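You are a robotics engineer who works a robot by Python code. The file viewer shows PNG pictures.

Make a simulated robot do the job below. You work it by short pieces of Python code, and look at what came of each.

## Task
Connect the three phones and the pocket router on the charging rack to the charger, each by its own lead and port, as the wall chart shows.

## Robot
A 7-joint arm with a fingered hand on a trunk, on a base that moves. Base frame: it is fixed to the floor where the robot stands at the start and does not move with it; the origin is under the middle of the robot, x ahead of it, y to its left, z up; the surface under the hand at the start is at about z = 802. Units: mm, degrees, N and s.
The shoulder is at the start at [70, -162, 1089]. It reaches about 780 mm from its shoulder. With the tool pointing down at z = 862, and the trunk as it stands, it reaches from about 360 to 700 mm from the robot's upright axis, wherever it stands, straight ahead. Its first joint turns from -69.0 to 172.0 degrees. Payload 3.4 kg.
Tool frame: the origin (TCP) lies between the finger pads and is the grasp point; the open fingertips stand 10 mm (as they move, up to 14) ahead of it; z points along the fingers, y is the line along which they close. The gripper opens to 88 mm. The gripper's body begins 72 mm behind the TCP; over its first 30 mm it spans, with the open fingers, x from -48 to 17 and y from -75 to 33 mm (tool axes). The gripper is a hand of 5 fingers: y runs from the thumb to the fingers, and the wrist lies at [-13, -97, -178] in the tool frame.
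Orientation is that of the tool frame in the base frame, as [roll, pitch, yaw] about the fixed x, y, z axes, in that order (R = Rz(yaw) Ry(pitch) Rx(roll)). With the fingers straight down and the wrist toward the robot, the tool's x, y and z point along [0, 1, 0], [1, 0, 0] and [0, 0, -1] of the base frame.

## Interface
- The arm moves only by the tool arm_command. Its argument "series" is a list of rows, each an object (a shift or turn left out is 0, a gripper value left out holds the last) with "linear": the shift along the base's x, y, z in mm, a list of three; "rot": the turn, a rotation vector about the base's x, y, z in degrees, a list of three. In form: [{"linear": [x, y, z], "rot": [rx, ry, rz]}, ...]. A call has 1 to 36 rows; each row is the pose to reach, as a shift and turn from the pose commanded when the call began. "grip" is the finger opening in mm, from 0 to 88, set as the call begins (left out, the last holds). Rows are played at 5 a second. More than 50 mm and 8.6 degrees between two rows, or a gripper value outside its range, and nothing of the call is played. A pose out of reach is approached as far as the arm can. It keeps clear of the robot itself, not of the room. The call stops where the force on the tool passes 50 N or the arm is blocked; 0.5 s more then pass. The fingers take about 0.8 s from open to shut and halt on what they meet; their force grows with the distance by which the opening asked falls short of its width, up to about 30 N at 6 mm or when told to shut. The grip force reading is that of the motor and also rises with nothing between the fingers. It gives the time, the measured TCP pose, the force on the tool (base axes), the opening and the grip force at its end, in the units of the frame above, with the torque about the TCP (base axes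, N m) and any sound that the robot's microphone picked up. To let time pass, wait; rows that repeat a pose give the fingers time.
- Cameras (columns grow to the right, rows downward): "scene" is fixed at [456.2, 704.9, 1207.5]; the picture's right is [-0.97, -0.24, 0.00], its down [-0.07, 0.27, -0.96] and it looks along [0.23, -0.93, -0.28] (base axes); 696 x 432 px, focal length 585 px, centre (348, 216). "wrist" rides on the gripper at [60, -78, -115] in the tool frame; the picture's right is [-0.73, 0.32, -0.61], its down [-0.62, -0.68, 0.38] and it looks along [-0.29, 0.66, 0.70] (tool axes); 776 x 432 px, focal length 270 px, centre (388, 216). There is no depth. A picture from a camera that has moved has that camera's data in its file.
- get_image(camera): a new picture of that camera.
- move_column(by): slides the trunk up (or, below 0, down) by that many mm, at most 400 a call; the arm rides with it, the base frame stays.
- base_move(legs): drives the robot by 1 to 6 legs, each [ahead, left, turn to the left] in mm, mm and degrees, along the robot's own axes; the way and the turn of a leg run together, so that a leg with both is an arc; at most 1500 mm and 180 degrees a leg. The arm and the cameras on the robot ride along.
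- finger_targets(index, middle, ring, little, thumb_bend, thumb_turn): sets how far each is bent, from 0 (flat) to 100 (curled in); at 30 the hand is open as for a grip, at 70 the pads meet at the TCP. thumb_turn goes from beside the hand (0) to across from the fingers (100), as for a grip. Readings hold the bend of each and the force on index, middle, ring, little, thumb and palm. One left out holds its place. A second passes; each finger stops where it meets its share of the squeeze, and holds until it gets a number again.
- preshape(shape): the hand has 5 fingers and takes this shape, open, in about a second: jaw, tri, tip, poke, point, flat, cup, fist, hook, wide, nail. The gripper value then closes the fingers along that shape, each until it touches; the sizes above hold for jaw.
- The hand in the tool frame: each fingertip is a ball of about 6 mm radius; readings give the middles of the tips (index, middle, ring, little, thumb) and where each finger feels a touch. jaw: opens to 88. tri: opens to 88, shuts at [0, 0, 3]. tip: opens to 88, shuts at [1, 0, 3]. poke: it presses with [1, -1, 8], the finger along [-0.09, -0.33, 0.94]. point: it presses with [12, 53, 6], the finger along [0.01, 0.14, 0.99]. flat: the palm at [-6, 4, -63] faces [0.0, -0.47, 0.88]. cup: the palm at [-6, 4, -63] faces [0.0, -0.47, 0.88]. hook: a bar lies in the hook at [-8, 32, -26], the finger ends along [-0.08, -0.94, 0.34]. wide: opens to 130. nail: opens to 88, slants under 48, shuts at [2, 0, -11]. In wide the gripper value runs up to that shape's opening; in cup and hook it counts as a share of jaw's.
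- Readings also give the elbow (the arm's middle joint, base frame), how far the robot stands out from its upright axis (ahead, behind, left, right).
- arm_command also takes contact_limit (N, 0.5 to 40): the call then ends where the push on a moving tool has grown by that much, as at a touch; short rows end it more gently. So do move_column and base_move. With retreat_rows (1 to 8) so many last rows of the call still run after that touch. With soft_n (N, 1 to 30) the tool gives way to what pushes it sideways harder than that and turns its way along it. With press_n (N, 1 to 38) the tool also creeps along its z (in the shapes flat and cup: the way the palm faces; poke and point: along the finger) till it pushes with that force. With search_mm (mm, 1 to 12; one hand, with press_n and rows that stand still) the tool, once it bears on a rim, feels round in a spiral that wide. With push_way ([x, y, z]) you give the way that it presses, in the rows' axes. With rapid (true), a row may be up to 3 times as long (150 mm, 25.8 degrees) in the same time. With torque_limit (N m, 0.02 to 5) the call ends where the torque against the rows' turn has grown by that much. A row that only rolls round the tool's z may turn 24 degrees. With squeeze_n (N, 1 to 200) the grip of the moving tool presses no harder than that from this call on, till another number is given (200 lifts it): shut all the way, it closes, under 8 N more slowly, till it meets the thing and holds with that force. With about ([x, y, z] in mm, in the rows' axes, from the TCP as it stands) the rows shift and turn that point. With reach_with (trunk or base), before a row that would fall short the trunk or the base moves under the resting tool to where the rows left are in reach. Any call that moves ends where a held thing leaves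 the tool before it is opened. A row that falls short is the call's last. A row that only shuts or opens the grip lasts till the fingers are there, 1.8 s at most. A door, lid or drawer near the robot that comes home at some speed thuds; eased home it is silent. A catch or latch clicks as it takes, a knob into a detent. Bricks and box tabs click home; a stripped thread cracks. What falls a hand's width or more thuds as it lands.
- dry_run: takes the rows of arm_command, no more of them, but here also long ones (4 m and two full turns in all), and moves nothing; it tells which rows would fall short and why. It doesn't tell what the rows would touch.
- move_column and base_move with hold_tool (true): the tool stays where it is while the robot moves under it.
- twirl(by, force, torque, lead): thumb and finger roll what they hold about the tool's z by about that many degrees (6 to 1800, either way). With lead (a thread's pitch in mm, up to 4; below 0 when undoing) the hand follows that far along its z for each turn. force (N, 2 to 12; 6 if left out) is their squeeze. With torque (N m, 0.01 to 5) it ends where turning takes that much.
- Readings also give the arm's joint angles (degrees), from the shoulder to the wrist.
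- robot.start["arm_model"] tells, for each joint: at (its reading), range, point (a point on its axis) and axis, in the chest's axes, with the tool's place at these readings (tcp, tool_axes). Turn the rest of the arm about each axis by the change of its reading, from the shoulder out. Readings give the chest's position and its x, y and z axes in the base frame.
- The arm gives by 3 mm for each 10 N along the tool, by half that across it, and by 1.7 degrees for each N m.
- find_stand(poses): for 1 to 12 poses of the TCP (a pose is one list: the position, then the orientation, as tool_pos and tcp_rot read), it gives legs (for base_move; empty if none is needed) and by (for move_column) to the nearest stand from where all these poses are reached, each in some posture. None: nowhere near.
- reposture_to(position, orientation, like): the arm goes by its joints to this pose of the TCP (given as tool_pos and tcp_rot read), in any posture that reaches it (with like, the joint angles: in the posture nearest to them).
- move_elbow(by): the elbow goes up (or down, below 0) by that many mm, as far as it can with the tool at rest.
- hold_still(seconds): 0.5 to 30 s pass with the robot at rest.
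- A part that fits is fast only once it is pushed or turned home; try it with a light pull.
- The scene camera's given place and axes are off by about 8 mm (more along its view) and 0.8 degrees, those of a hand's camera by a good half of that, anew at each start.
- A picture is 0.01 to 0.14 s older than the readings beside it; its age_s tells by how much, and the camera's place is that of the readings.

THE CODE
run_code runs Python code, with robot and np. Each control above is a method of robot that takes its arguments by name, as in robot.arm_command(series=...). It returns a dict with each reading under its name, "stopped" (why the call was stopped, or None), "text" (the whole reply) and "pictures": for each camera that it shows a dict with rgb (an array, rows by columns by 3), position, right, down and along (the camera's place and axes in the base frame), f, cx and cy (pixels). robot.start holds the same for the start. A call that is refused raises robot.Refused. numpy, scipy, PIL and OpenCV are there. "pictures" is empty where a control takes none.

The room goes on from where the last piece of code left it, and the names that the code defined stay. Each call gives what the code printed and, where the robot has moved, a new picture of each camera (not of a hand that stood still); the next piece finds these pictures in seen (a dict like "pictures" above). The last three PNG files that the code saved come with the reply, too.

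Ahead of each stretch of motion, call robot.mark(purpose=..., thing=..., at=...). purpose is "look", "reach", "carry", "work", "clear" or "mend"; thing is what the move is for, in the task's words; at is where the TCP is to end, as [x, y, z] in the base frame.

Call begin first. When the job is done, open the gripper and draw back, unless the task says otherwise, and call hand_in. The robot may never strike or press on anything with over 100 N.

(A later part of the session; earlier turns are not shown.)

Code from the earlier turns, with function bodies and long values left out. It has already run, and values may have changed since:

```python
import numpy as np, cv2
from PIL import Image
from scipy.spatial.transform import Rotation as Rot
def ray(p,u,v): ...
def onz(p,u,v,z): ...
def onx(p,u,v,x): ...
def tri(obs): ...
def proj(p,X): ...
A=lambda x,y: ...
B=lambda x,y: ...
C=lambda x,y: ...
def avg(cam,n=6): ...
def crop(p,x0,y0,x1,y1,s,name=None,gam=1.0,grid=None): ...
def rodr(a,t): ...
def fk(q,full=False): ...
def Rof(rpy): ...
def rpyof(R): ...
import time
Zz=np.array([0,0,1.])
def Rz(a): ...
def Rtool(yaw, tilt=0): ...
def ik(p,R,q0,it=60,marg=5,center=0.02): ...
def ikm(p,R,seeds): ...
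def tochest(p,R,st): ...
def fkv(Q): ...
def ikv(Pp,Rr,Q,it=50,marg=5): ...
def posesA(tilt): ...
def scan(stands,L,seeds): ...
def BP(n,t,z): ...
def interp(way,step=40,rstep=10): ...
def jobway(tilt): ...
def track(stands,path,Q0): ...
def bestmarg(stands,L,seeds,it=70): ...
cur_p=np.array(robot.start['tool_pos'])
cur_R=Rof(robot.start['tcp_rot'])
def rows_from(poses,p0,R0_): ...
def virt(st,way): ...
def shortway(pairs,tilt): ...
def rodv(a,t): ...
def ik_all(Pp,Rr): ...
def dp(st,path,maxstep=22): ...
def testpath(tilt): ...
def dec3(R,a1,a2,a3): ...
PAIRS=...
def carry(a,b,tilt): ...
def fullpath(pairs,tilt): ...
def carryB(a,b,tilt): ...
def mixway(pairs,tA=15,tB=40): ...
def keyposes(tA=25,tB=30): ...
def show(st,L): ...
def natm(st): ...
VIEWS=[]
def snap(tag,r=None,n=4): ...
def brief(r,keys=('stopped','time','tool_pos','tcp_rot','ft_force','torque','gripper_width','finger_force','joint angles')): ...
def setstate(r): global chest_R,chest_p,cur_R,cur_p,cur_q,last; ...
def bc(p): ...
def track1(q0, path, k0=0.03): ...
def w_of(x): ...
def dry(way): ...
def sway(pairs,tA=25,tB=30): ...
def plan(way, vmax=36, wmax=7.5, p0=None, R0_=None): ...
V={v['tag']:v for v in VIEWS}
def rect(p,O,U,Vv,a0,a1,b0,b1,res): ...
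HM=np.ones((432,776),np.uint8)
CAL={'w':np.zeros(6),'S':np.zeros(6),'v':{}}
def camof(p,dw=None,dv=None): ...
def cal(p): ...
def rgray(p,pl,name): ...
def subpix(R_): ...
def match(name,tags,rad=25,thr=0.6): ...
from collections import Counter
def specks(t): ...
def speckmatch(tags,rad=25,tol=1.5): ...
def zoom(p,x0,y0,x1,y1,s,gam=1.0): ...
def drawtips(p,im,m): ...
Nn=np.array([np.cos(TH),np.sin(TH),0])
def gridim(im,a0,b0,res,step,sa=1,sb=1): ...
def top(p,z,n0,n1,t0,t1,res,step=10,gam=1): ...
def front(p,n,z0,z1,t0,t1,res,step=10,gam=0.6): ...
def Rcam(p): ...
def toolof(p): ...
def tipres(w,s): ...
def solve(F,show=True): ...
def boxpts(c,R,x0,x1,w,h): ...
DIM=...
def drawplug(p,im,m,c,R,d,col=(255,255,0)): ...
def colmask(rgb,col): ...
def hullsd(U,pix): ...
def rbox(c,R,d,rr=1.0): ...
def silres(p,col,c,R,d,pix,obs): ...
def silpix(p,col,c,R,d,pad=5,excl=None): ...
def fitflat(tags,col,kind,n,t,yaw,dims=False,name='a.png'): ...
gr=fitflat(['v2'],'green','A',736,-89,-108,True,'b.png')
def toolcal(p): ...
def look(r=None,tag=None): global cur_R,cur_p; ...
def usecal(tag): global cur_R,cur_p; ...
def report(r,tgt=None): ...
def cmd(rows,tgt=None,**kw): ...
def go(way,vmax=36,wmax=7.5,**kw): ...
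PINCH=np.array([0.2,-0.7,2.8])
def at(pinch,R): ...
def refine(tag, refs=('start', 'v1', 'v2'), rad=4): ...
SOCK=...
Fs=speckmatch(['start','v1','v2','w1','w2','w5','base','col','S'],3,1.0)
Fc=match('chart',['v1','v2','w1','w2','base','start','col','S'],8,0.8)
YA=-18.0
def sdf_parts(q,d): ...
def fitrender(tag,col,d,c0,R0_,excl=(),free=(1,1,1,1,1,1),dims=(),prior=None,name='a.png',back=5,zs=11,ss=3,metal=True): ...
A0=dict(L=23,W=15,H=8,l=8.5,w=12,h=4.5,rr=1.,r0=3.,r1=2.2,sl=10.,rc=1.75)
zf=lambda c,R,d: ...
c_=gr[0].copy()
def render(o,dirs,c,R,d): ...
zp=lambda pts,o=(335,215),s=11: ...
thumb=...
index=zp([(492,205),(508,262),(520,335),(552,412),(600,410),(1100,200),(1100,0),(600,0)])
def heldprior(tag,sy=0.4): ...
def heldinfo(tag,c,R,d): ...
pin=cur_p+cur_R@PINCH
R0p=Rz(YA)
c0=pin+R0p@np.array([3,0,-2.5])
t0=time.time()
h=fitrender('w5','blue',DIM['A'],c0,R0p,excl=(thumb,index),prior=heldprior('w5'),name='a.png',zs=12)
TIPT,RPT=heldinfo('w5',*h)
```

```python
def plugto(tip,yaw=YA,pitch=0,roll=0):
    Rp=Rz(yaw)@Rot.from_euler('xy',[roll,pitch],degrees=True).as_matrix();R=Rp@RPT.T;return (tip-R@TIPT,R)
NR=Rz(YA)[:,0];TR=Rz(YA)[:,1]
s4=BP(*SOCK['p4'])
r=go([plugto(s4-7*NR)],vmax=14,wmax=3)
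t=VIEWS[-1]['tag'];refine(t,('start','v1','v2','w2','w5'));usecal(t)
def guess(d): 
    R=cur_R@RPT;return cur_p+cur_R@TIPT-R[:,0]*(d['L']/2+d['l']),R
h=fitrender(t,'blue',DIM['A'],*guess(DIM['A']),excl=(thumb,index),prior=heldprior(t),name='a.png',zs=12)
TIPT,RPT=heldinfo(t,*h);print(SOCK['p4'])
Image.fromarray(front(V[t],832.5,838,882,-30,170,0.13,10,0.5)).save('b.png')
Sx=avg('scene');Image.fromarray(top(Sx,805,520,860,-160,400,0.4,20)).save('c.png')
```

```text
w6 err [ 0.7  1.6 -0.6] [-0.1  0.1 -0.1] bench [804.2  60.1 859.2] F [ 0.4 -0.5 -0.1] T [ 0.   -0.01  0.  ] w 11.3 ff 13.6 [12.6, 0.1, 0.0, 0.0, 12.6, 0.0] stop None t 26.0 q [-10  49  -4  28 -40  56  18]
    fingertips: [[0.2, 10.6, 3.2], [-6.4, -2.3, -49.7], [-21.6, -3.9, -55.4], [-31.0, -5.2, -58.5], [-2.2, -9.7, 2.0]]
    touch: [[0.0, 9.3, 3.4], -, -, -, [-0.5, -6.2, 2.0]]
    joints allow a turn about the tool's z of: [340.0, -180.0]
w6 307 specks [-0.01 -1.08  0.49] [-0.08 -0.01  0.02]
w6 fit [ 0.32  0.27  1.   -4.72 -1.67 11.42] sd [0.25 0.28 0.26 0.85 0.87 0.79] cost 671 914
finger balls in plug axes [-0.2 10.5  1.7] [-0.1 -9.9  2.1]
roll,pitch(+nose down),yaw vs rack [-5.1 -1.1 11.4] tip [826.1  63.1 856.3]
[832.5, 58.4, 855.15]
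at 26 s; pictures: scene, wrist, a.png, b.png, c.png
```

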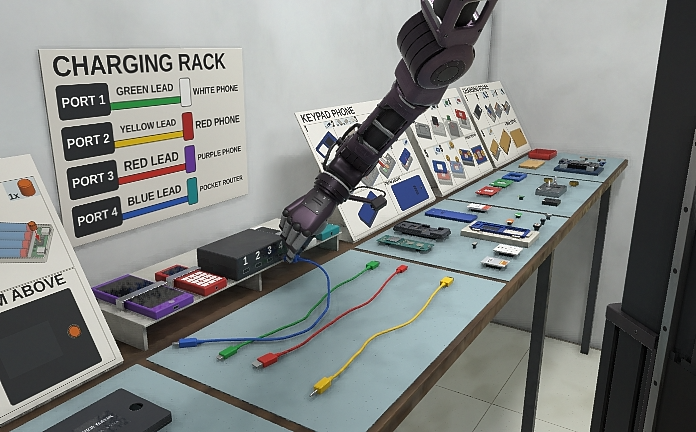

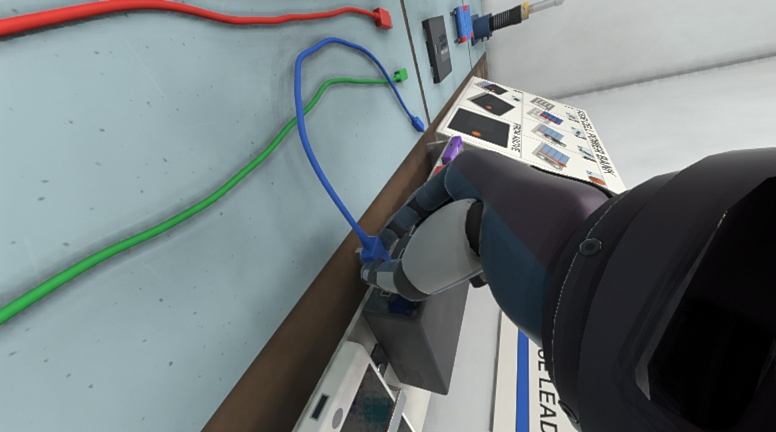

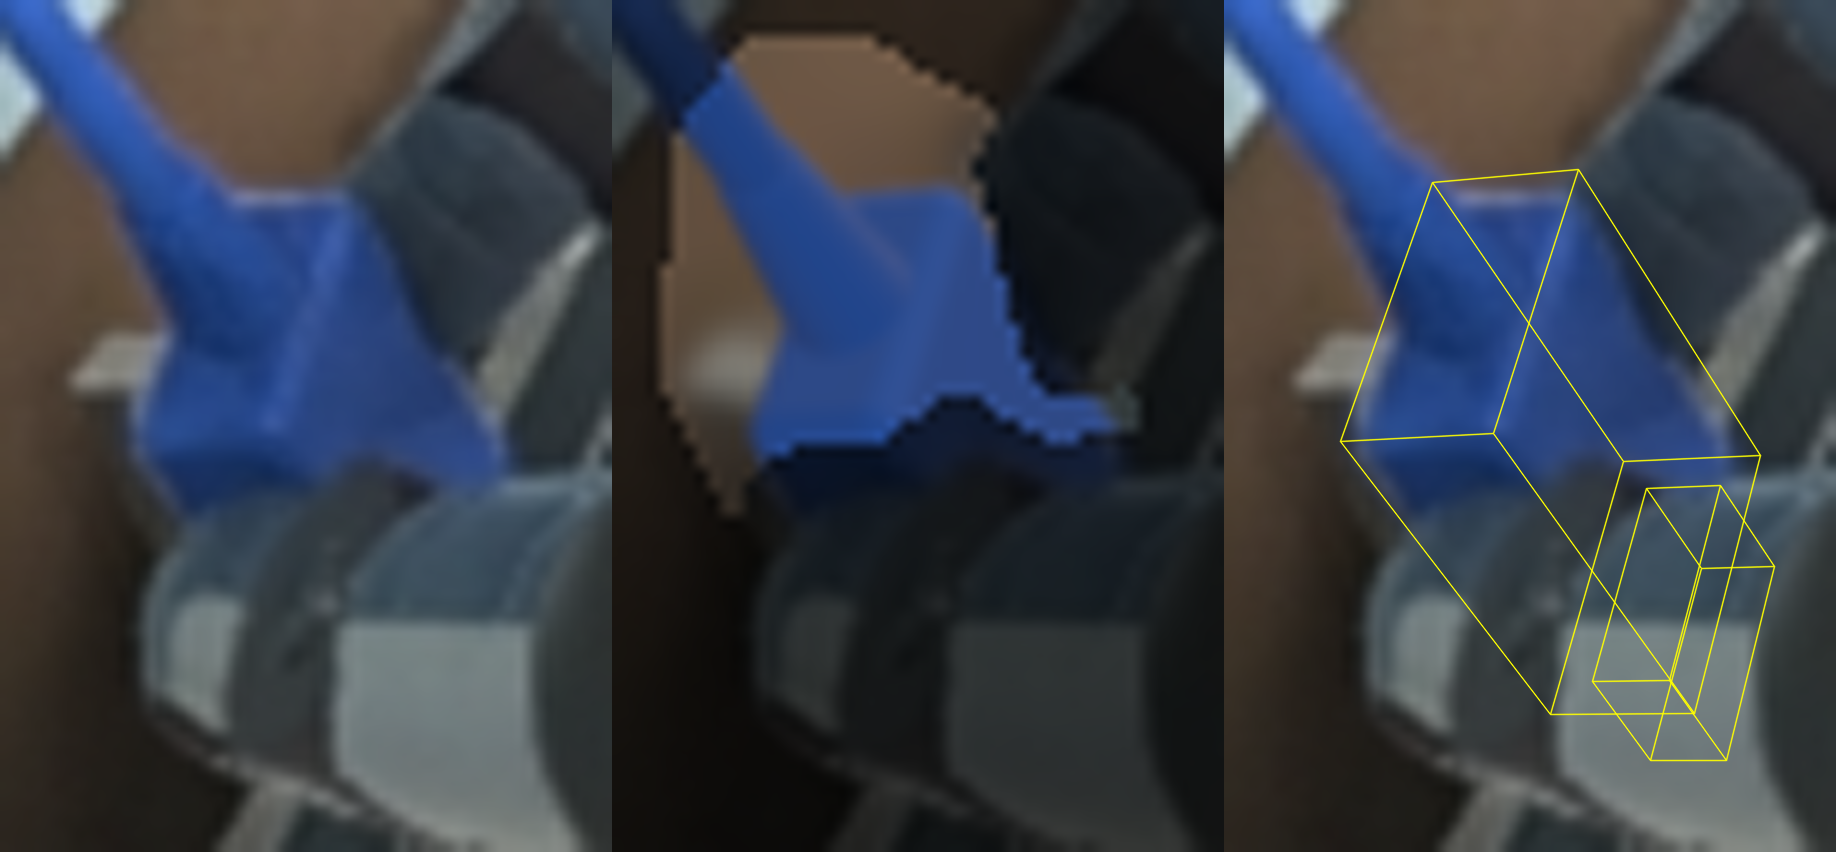

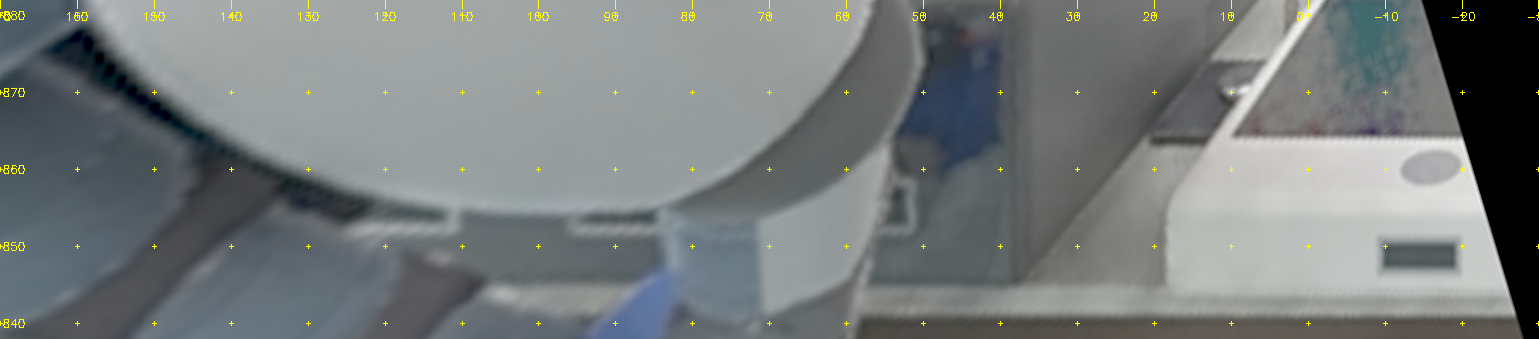

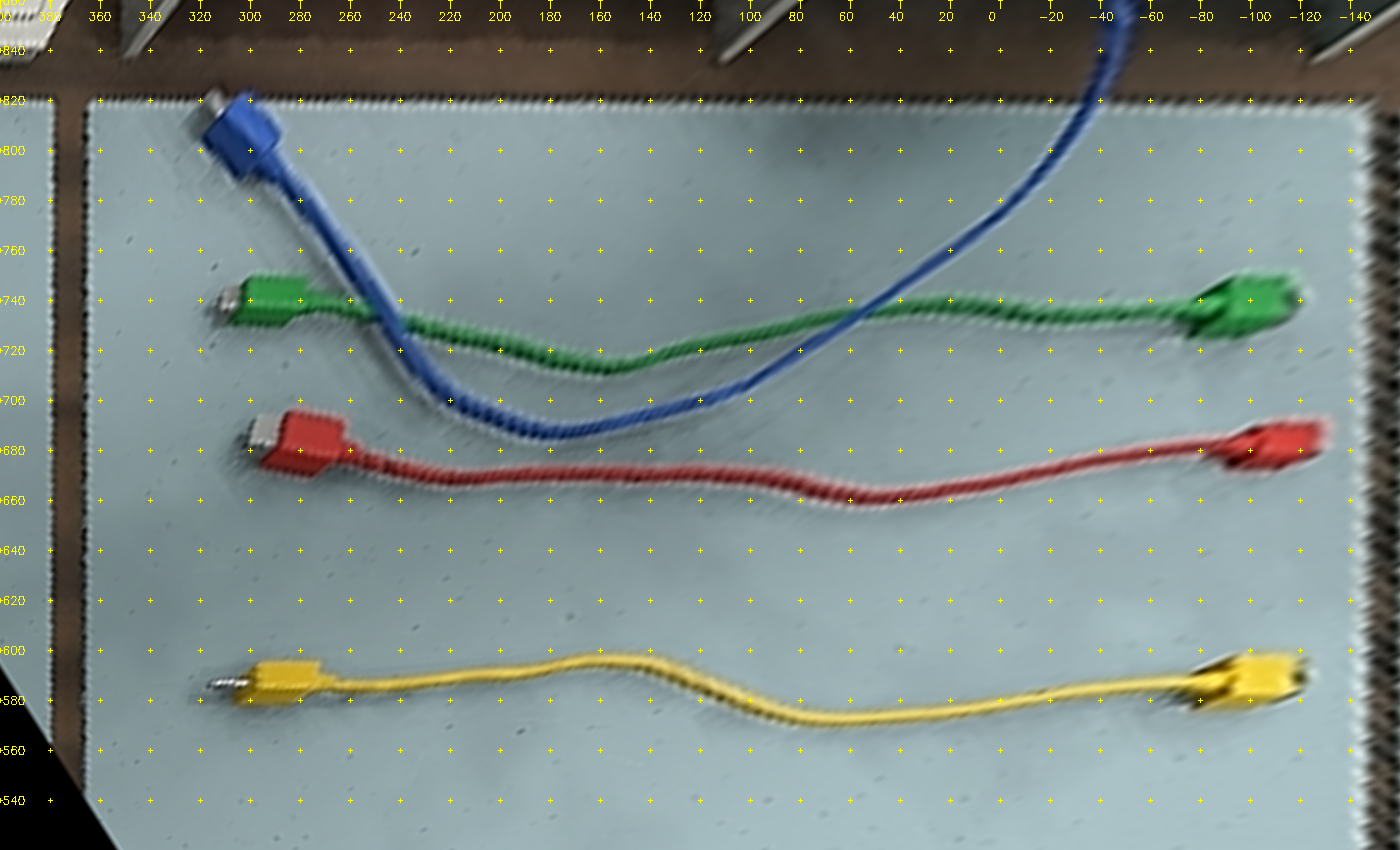

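```python
ims=[]
for i in range(6):
    r=robot.hold_still(seconds=0.5);w=robot.get_image(camera='wrist')['pictures']['wrist']
    print(r['time'],r['fingertips'][0],r['fingertips'][4],r['bend'],r['finger forces'],r['gripper_width'],r.get('touch'))
    ims.append(crop(w,345,220,405,295,8,None,0.7))
Image.fromarray(np.vstack([np.hstack(ims[:3]),np.hstack(ims[3:])])).save('a.png')
setstate(r);look(r)
```

```text
26.7 [0.2, 10.6, 3.2] [-0.7, -11.1, 2.6] [65.0, 100.0, 100.0, 100.0, 65.0, 100.0] [12.1, 0.0, 0.0, 0.1, 12.2, 0.0] 11.2 [[0.8, 9.0, 3.1], None, None, None, [-0.2, -7.6, 2.3]]
27.2 [0.2, 10.6, 3.2] [-0.7, -11.1, 2.6] [65.0, 100.0, 100.0, 100.0, 65.0, 100.0] [12.3, 0.1, 0.0, 0.0, 12.3, 0.1] 11.2 [[1.3, 8.3, 2.9], None, None, None, [0.3, -7.8, 2.0]]
27.7 [0.2, 10.6, 3.2] [-0.7, -11.1, 2.6] [65.0, 100.0, 100.0, 100.0, 65.0, 100.0] [12.2, 0.0, 0.0, 0.1, 12.1, 0.0] 11.2 [[0.6, 8.4, 2.5], None, None, None, [1.1, -7.7, 2.4]]
28.2 [0.2, 10.6, 3.2] [0.2, -10.6, 1.9] [65.0, 100.0, 100.0, 100.0, 65.0, 100.0] [12.1, 0.0, 0.1, 0.1, 12.2, 0.0] 11.3 [[0.9, 8.4, 3.4], None, None, None, [-0.5, -7.7, 1.8]]
28.9 [0.2, 10.6, 3.2] [2.2, -10.5, 2.1] [65.0, 100.0, 100.0, 100.0, 65.0, 100.0] [12.8, 0.1, 0.0, 0.0, 12.8, 0.0] 11.4 [[0.9, 8.8, 3.0], None, None, None, [1.5, -7.1, 2.2]]
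29.6 [0.2, 10.6, 3.2] [2.2, -10.5, 2.1] [65.0, 100.0, 100.0, 100.0, 65.0, 100.0] [12.9, 0.0, 0.0, 0.0, 12.8, 0.0] 11.4 [[0.8, 8.4, 3.0], None, None, None, [1.0, -7.7, 1.6]]
at 30 s; pictures: scene, wrist, a.png
```

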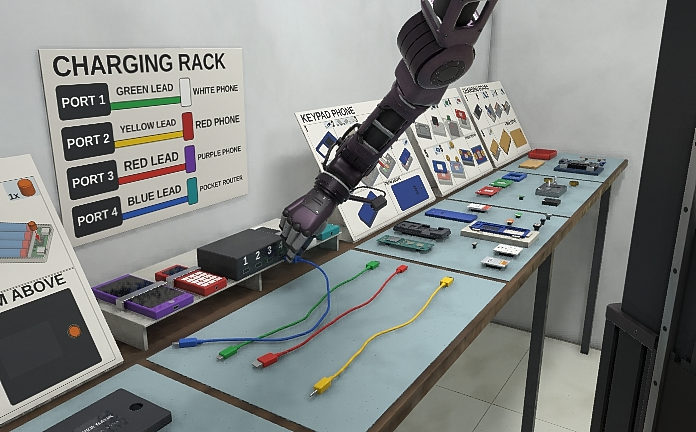

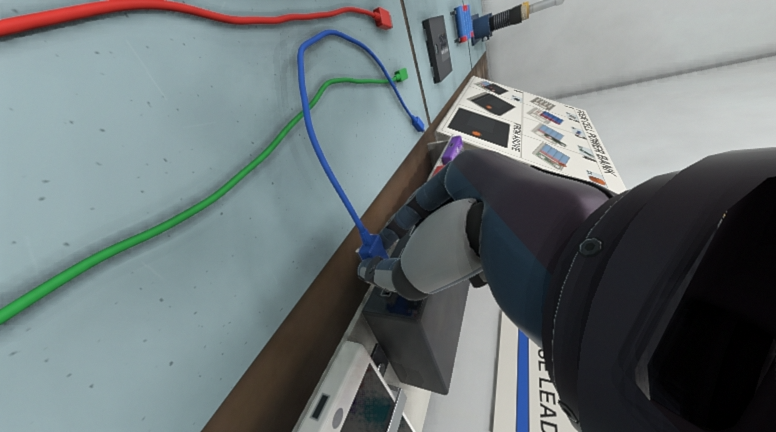

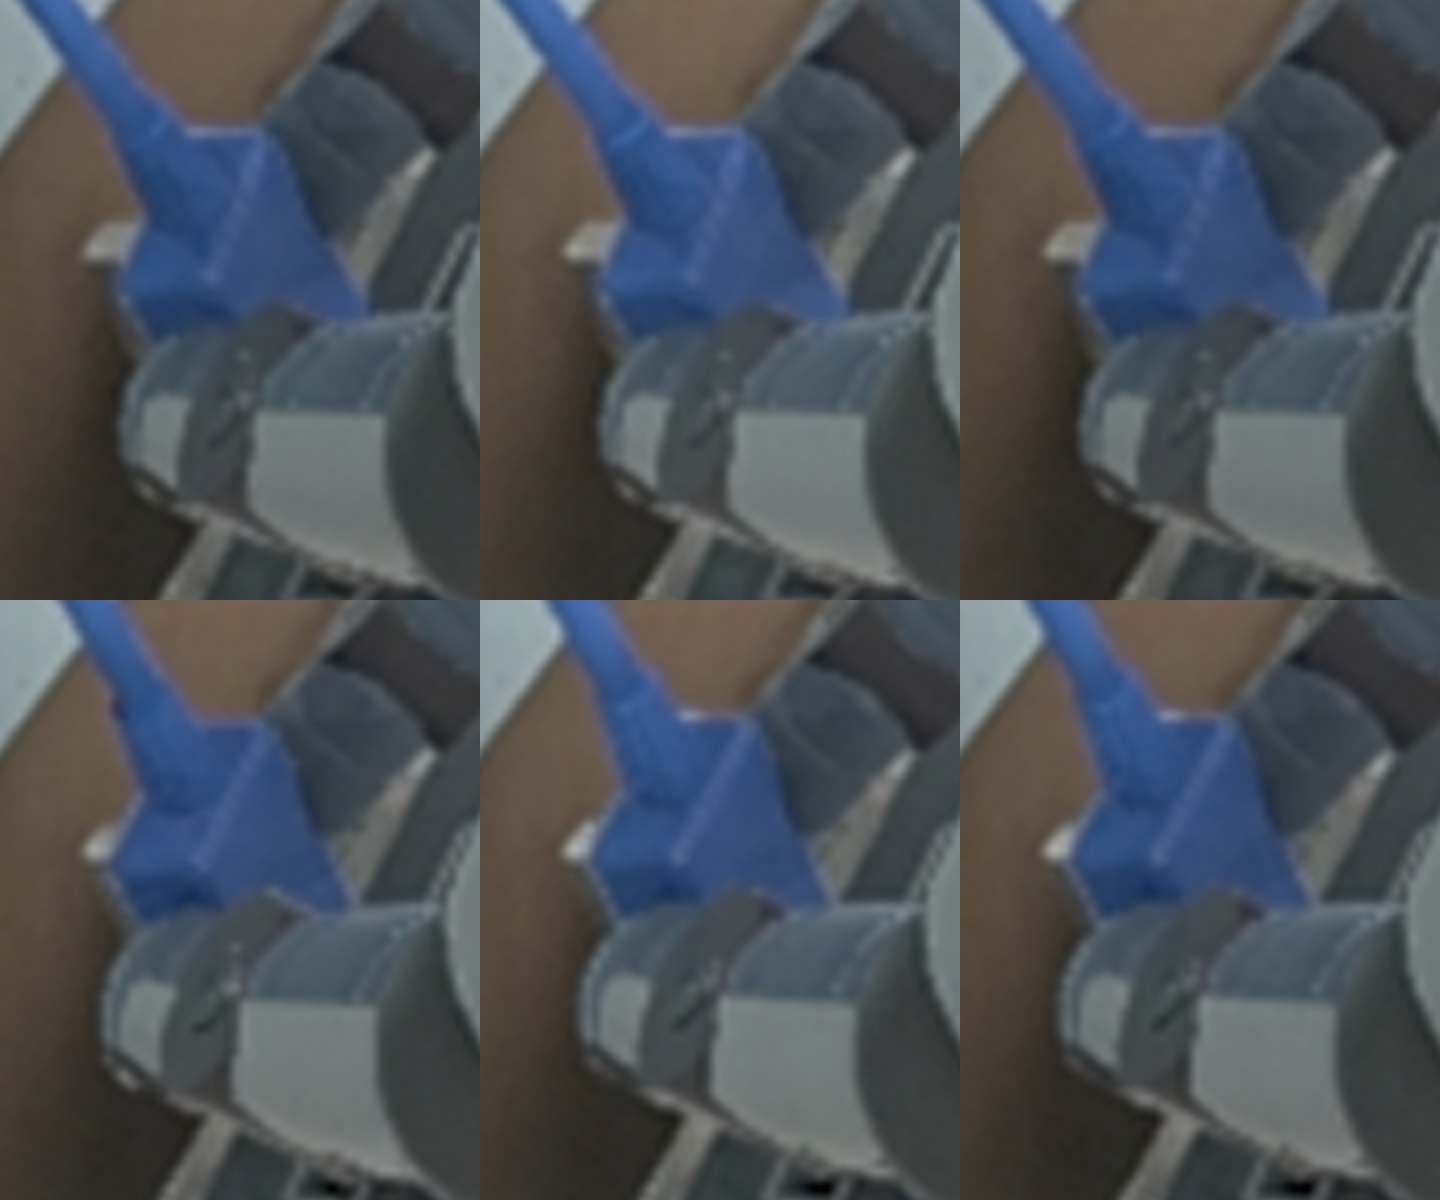

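```python
ims=[]
for i in range(8):
    r=robot.hold_still(seconds=0.6);w=robot.get_image(camera='wrist')['pictures']['wrist']
    print(r['time'],r['fingertips'][0],r['fingertips'][4],r['finger forces'],r['gripper_width'])
    ims.append(crop(w,345,220,405,295,7,None,0.7))
Image.fromarray(np.vstack([np.hstack(ims[:4]),np.hstack(ims[4:])])).save('a.png')
setstate(r);look(r)
```

```text
30.2 [0.2, 10.6, 3.2] [0.3, -10.1, 1.3] [13.0, 0.1, 0.0, 0.1, 12.9, 0.0] 11.6
30.8 [0.2, 10.6, 3.2] [-0.6, -10.7, 2.5] [13.0, 0.0, 0.0, 0.0, 13.0, 0.0] 11.6
31.4 [0.2, 10.6, 3.2] [-0.3, -10.9, 2.3] [12.3, 0.0, 0.0, 0.1, 12.4, 0.1] 11.2
32.0 [0.2, 10.6, 3.2] [-0.3, -10.9, 2.3] [12.3, 0.0, 0.0, 0.0, 12.5, 0.1] 11.2
32.6 [0.2, 10.6, 3.2] [-0.3, -10.9, 2.3] [12.2, 0.0, 0.1, 0.0, 12.3, 0.0] 11.2
33.2 [0.2, 10.6, 3.2] [-0.3, -10.9, 2.3] [12.3, 0.0, 0.0, 0.1, 12.4, 0.0] 11.2
33.8 [0.2, 10.6, 3.2] [-0.3, -10.9, 2.3] [12.4, 0.0, 0.0, 0.1, 12.5, 0.0] 11.2
34.4 [0.2, 10.6, 3.2] [0.7, -10.8, 2.2] [12.7, 0.1, 0.1, 0.0, 12.7, 0.0] 11.8
at 35 s; pictures: scene, wrist, a.png
```

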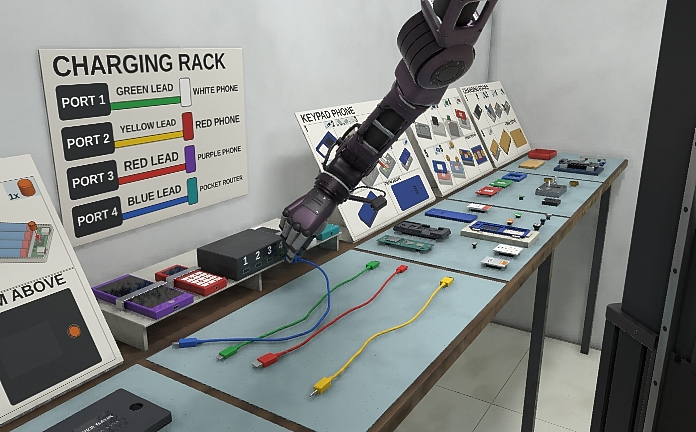

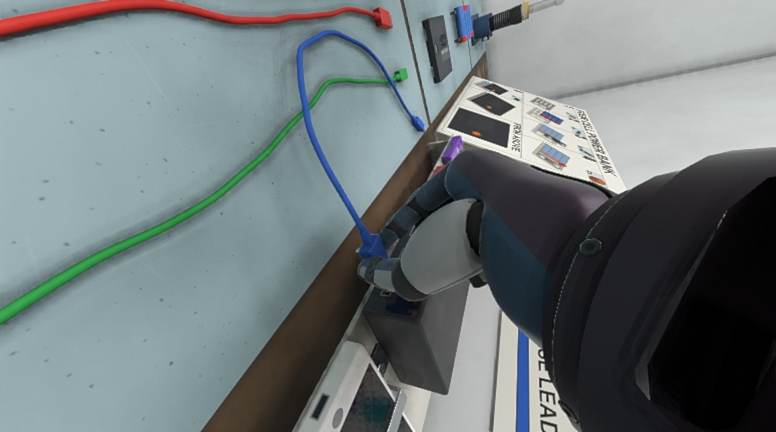

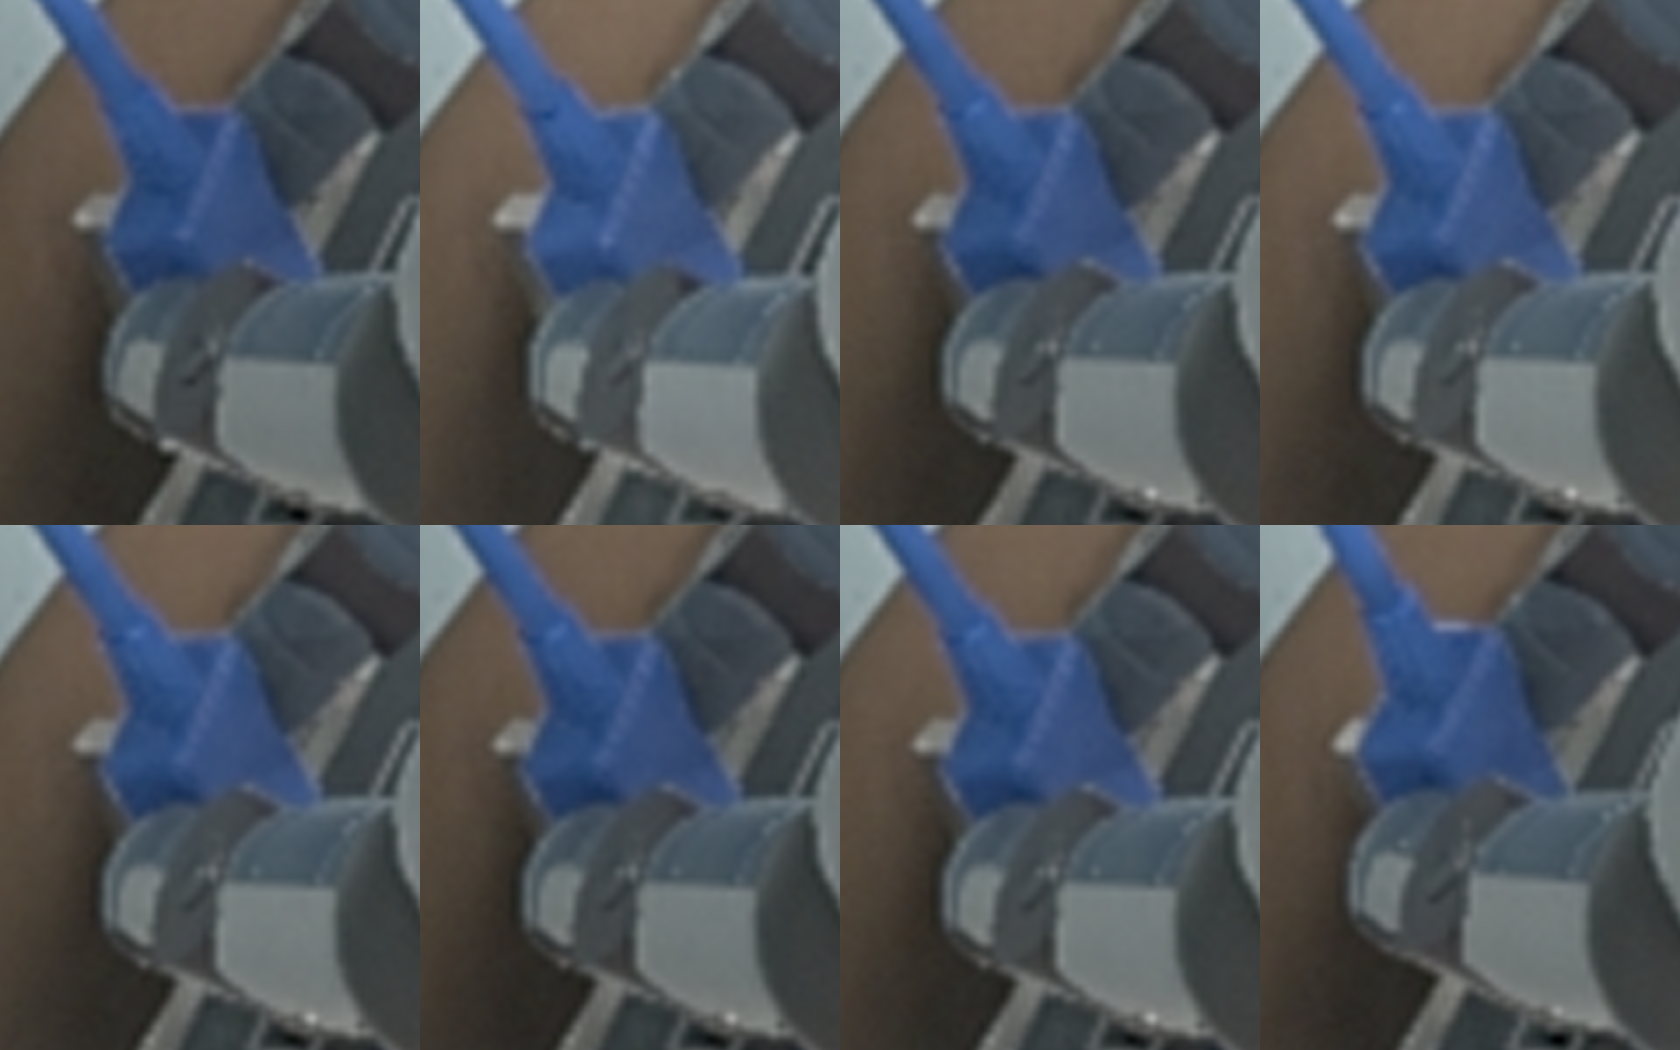

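```python
t=VIEWS[-1]['tag'];refine(t,('start','v1','v2','w2','w5','w6'));usecal(t)
T6,R6=TIPT.copy(),RPT.copy()
h=fitrender(t,'blue',DIM['A'],*guess(DIM['A']),excl=(thumb,index),prior=heldprior(t),name='a.png',zs=12)
T8,R8=heldinfo(t,*h)
tp5,tR5=toolcal(V['w5']);print(T6,T8)
print(last['fingertips'])
```

```text
w8 508 specks [ 0.04 -1.04  0.52] [-0.07 -0.02  0.03]
w8 fit [-1.72 -0.36 -0.69  2.67  2.72 -9.01] sd [0.22 0.21 0.19 0.64 0.49 0.55] cost 508 833
finger balls in plug axes [-0.3 11.1  1.9] [  0.6 -10.3   1.7]
roll,pitch(+nose down),yaw vs rack [-2.4  1.   2.2] tip [824.8  59.1 854.8]
[-17.9    1.42  13.52] [-15.72  -2.3   13.97]
[[0.2, 10.6, 3.2], [-6.4, -2.3, -49.7], [-21.6, -3.9, -55.4], [-31.0, -5.2, -58.5], [0.7, -10.8, 2.2]]
at 35 s; pictures: a.png
```

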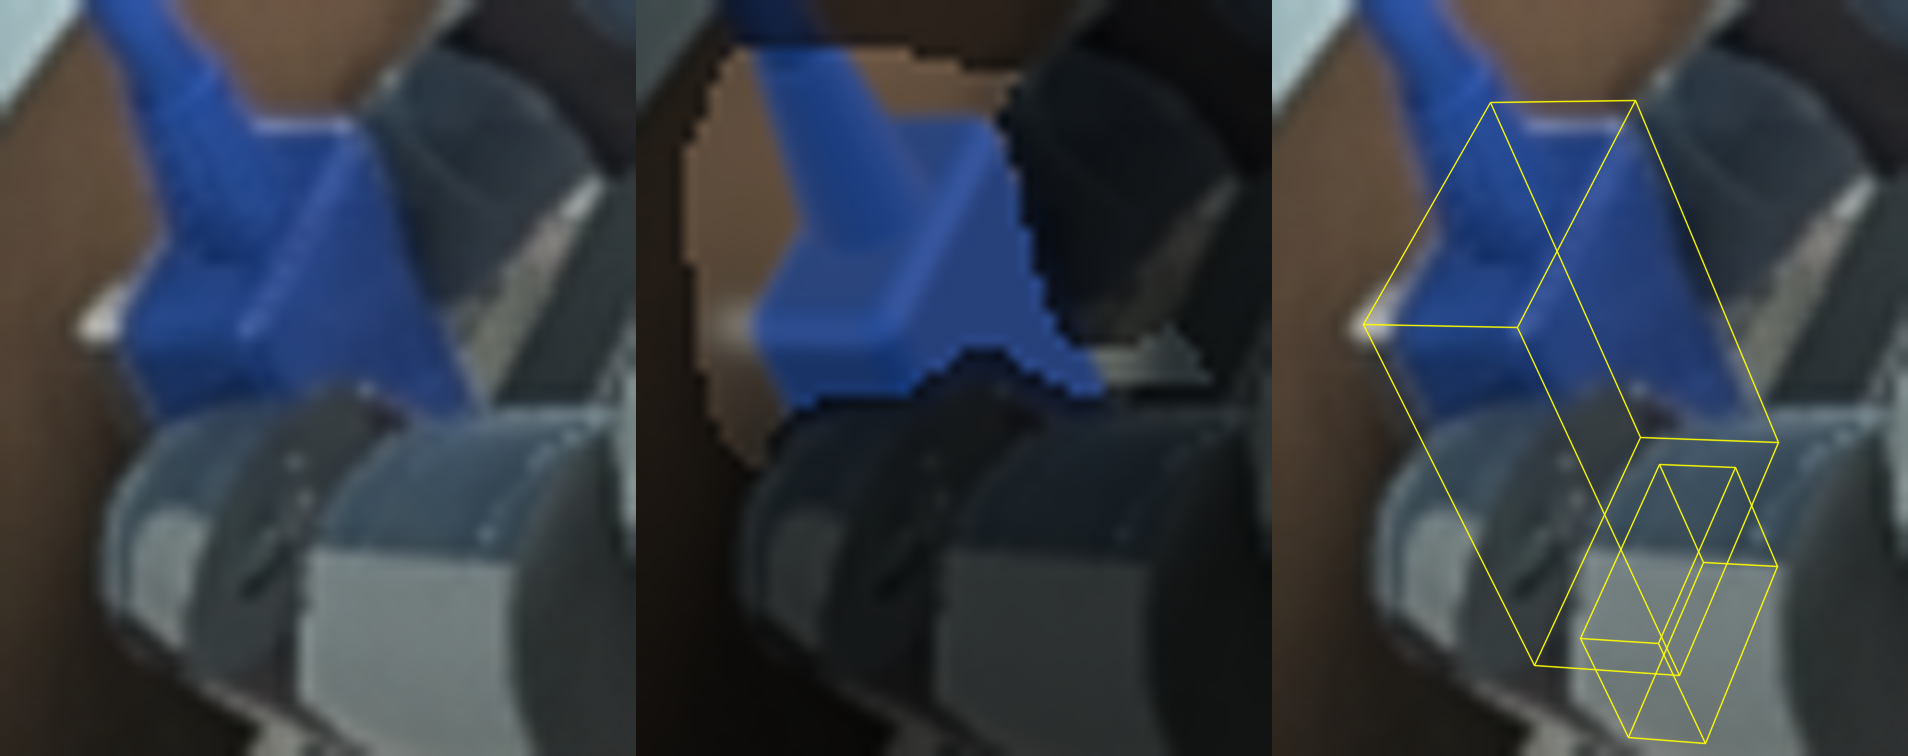

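```python
TIPT=0.8*T8+0.2*T6;RPT=Rot.from_matrix([R8,R6]).mean([0.8,0.2]).as_matrix()
robot.mark(purpose='work',thing='blue lead, port 4',at=[float(x) for x in plugto(s4+8*NR)[0]])
a=plugto(s4-2.5*NR,YA+1);b=plugto(s4+9*NR,YA+1)
mid=[(a[0]+(b[0]-a[0])*k/5,a[1]) for k in range(1,6)]
rows=rows_from([a]+mid,cur_p,cur_R)
r=cmd(rows,b,contact_limit=5)
t=VIEWS[-1]['tag'];refine(t,('start','v1','v2','w2','w5','w6'));usecal(t)
h=fitrender(t,'blue',DIM['A'],*guess(DIM['A']),excl=(thumb,index),prior=heldprior(t),name='a.png',zs=12)
Tn,Rn=heldinfo(t,*h)
```

```text
w9 err [-11.7   1.7   2. ] [0.3 0.2 0. ] bench [808.9  59.9 861.4] F [-2.9 -0.6 -0.3] T [-0.03  0.02  0.02] w 11.6 ff 16.2 [12.3, 0.0, 0.1, 0.1, 12.8, 0.1] stop None t 35.8 q [  1  47  -3  10 -43  65  13]
    fingertips: [[0.6, 10.7, 3.4], [-6.4, -2.3, -49.7], [-21.6, -3.9, -55.4], [-31.0, -5.2, -58.5], [1.2, -11.7, 2.1]]
    touch: [[1.1, 8.5, 3.9], -, -, -, [0.7, -7.4, 1.0]]
    out of reach, approached as far as the arm can: row 3 (row 3: the arm is stretched; short by 4.0 mm and 0.0 degrees)
    joints allow a turn about the tool's z of: [10.0, -180.0]
w9 426 specks [ 0.11 -0.76 -1.12] [-0.11 -0.03 -0.03]
w9 fit [-0.48 -1.03  0.75 -1.89 -0.22 -3.89] sd [0.22 0.23 0.19 0.61 0.47 0.54] cost 523 924
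finger balls in plug axes [-0.8 12.   1.2] [  0.8 -10.3   0.2]
roll,pitch(+nose down),yaw vs rack [-1.8 -0.  -2.9] tip [829.5  56.7 856.7]
at 36 s; pictures: scene, wrist, a.png
```

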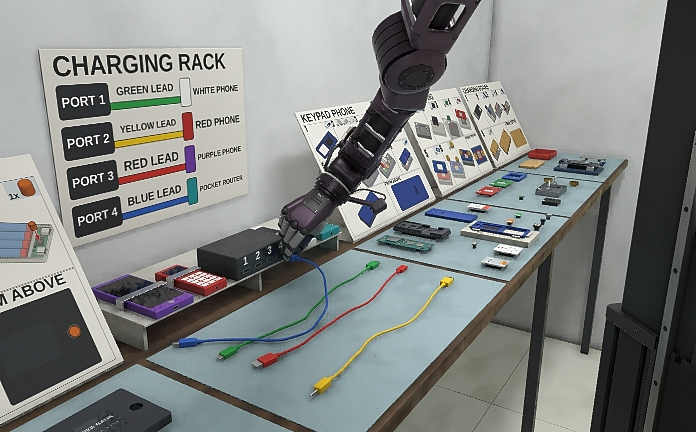

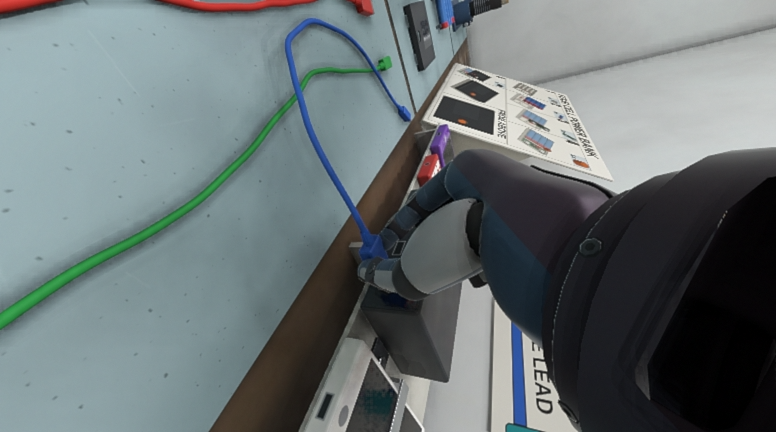

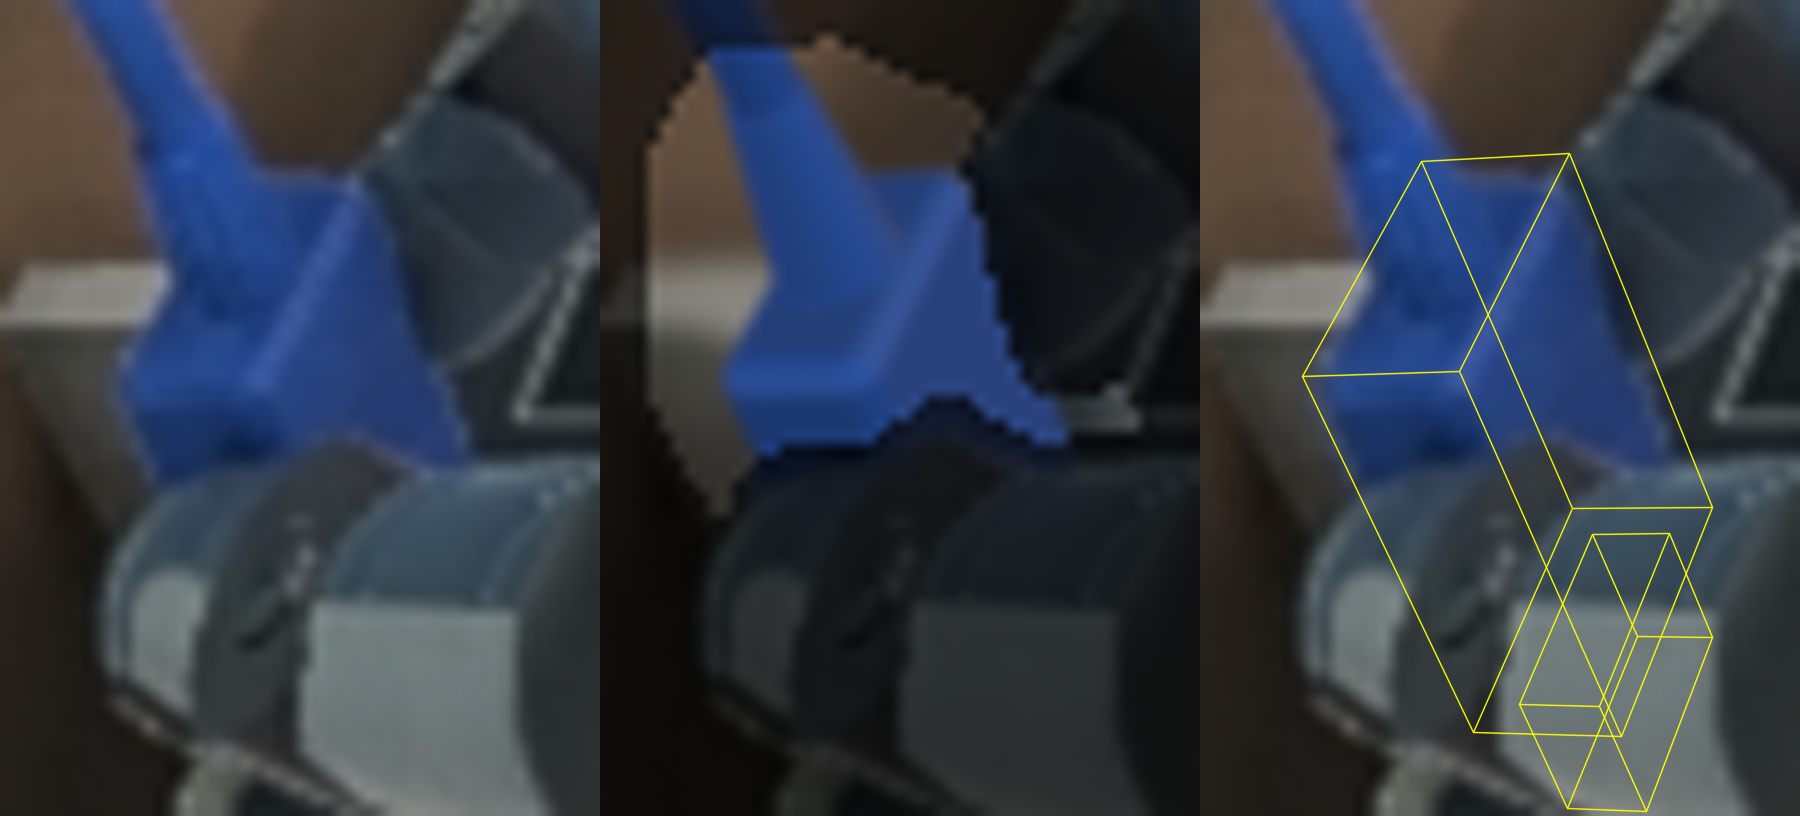

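```python
for k in('white','router','redph','purple'):print(k,SOCK[k])
SOCK.update(white=[833,-14.6,848.6],router=[832.5,-99.5,850],redph=[833.5,216,849.3],purple=[834,295.5,848.7])
PLG={'blueL':(808,303,20),'greenR':(735,-91,-108),'greenL':(738,291,72),'redL':(682,279,65),'redR':(680,-103,-108),'yelR':(587,-95,-108),'yelL':(587,288,72)}
def jw(pairs):
    way=[]
    for a,b in pairs:
        n_,t_,y_=PLG[a];s=BP(*SOCK[b]);L_=a.endswith('L');y,tl=(-18,25) if L_ else (162,-30);gy=y_ if L_ else y_+180
        way+=[(BP(n_,t_,850),gy,tl),(BP(n_,t_,809),gy,tl),(s-70*Nn+5*Zz,y,tl),(s-8*Nn+3*Zz,y,tl),(s-40*Nn+30*Zz,y,tl)]
    return way
first=[(BP(826,59,858),164,-30),(BP(790,70,890),162,-30)]
for dz in (30,55,80):
    for prs in (PAIRS[1:4],PAIRS[4:7],[PAIRS[7]]):
        print(dz,prs[0],end=' ');dry([(w[0]+dz*Zz,w[1],w[2]) for w in first+jw(prs)])
```

```text
white [835, -12, 847.6]
router [835, -96.5, 849]
redph [835, 219, 848.3]
purple [835, 298.5, 847.7]
30 ('blueL', 'router') every row is in reach

30 ('redL', 'p3') every row is in reach

30 ('yelL', 'redph') every row is in reach

55 ('blueL', 'router') every row is in reach

55 ('redL', 'p3') every row is in reach

55 ('yelL', 'redph') every row is in reach

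80 ('blueL', 'router') would fall short: row 8, 9 (row 8: joint 5 at its end (1 is at the shoulder); short by 2.0 mm and 6.0 degrees; another posture of the arm reaches the last pose; with reach_with the robot looks for a place from which the rows are in reach)

80 ('redL', 'p3') every row is in reach

80 ('yelL', 'redph') every row is in reach
at 36 s; pictures: scene, wrist
```

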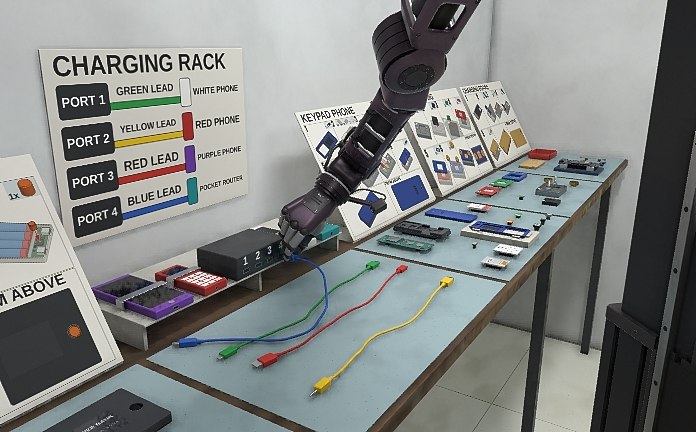

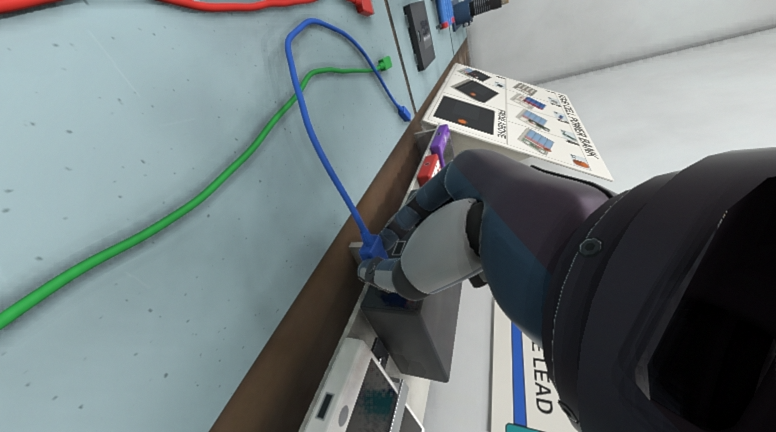

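```python
robot.mark(purpose='mend',thing='blue lead, port 4 (arm at full stretch)',at=[float(x) for x in cur_p-5*NR])
r=cmd(rows_from([(cur_p-3*NR,cur_R),(cur_p-5*NR,cur_R)],cur_p,cur_R))
r=robot.move_column(by=-50,hold_tool=True);setstate(r);look(r);report(r)
t=VIEWS[-1]['tag'];refine(t,('start','v1','v2','w2','w5','w6'));usecal(t)
h=fitrender(t,'blue',DIM['A'],*guess(DIM['A']),excl=(thumb,index),prior=heldprior(t),name='a.png',zs=12)
Tn,Rn=heldinfo(t,*h);print(Tn)
```

```text
w10 bench [805.4  60.7 861.5] F [-0.4  0.6 -0.7] T [ 0.02 -0.03 -0.04] w 9.9 ff 13.5 [12.9, 0.0, 0.1, 0.0, 13.0, 0.1] stop None t 36.7 q [ -9  47   3  25 -44  59  19]
    fingertips: [[0.0, 12.5, 3.3], [-6.6, -1.8, -51.4], [-20.7, -3.0, -55.9], [-31.2, -4.0, -60.3], [-0.6, -11.3, 1.8]]
    touch: [[-0.4, 9.1, 3.3], -, -, -, [-0.3, -7.3, 2.0]]
    joints allow a turn about the tool's z of: [340.0, -180.0]
w11 bench [803.4  60.5 862.2] F [-0.3 -0.2  0. ] T [ 0.01  0.01 -0.01] w 10.4 ff 13.6 [12.0, 0.0, 0.1, 0.0, 12.1, 0.1] stop None t 38.3 q [-31  54   7  53 -35  47  29]
    fingertips: [[0.9, 10.4, 2.5], [-6.9, -2.6, -50.1], [-20.7, -3.0, -55.9], [-31.7, -5.3, -59.3], [-0.6, -11.3, 1.8]]
    touch: [[1.1, 7.5, 2.6], -, -, -, [-0.6, -8.7, 2.1]]
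w11 459 specks [ 1.49 -1.74  0.01] [-0.05 -0.    0.07]
w11 fit [ 0.72 -0.34  1.1  -4.3  -4.08  1.57] sd [0.27 0.28 0.24 0.8  0.68 0.71] cost 609 924
finger balls in plug axes [-1.5 11.   2. ] [  0.1 -10.7   0.5]
roll,pitch(+nose down),yaw vs rack [-4.2 -3.8  2.7] tip [826.4  59.2 860.3]
[-17.96  -1.21  12.05]
at 38 s; pictures: scene, wrist, a.png
```

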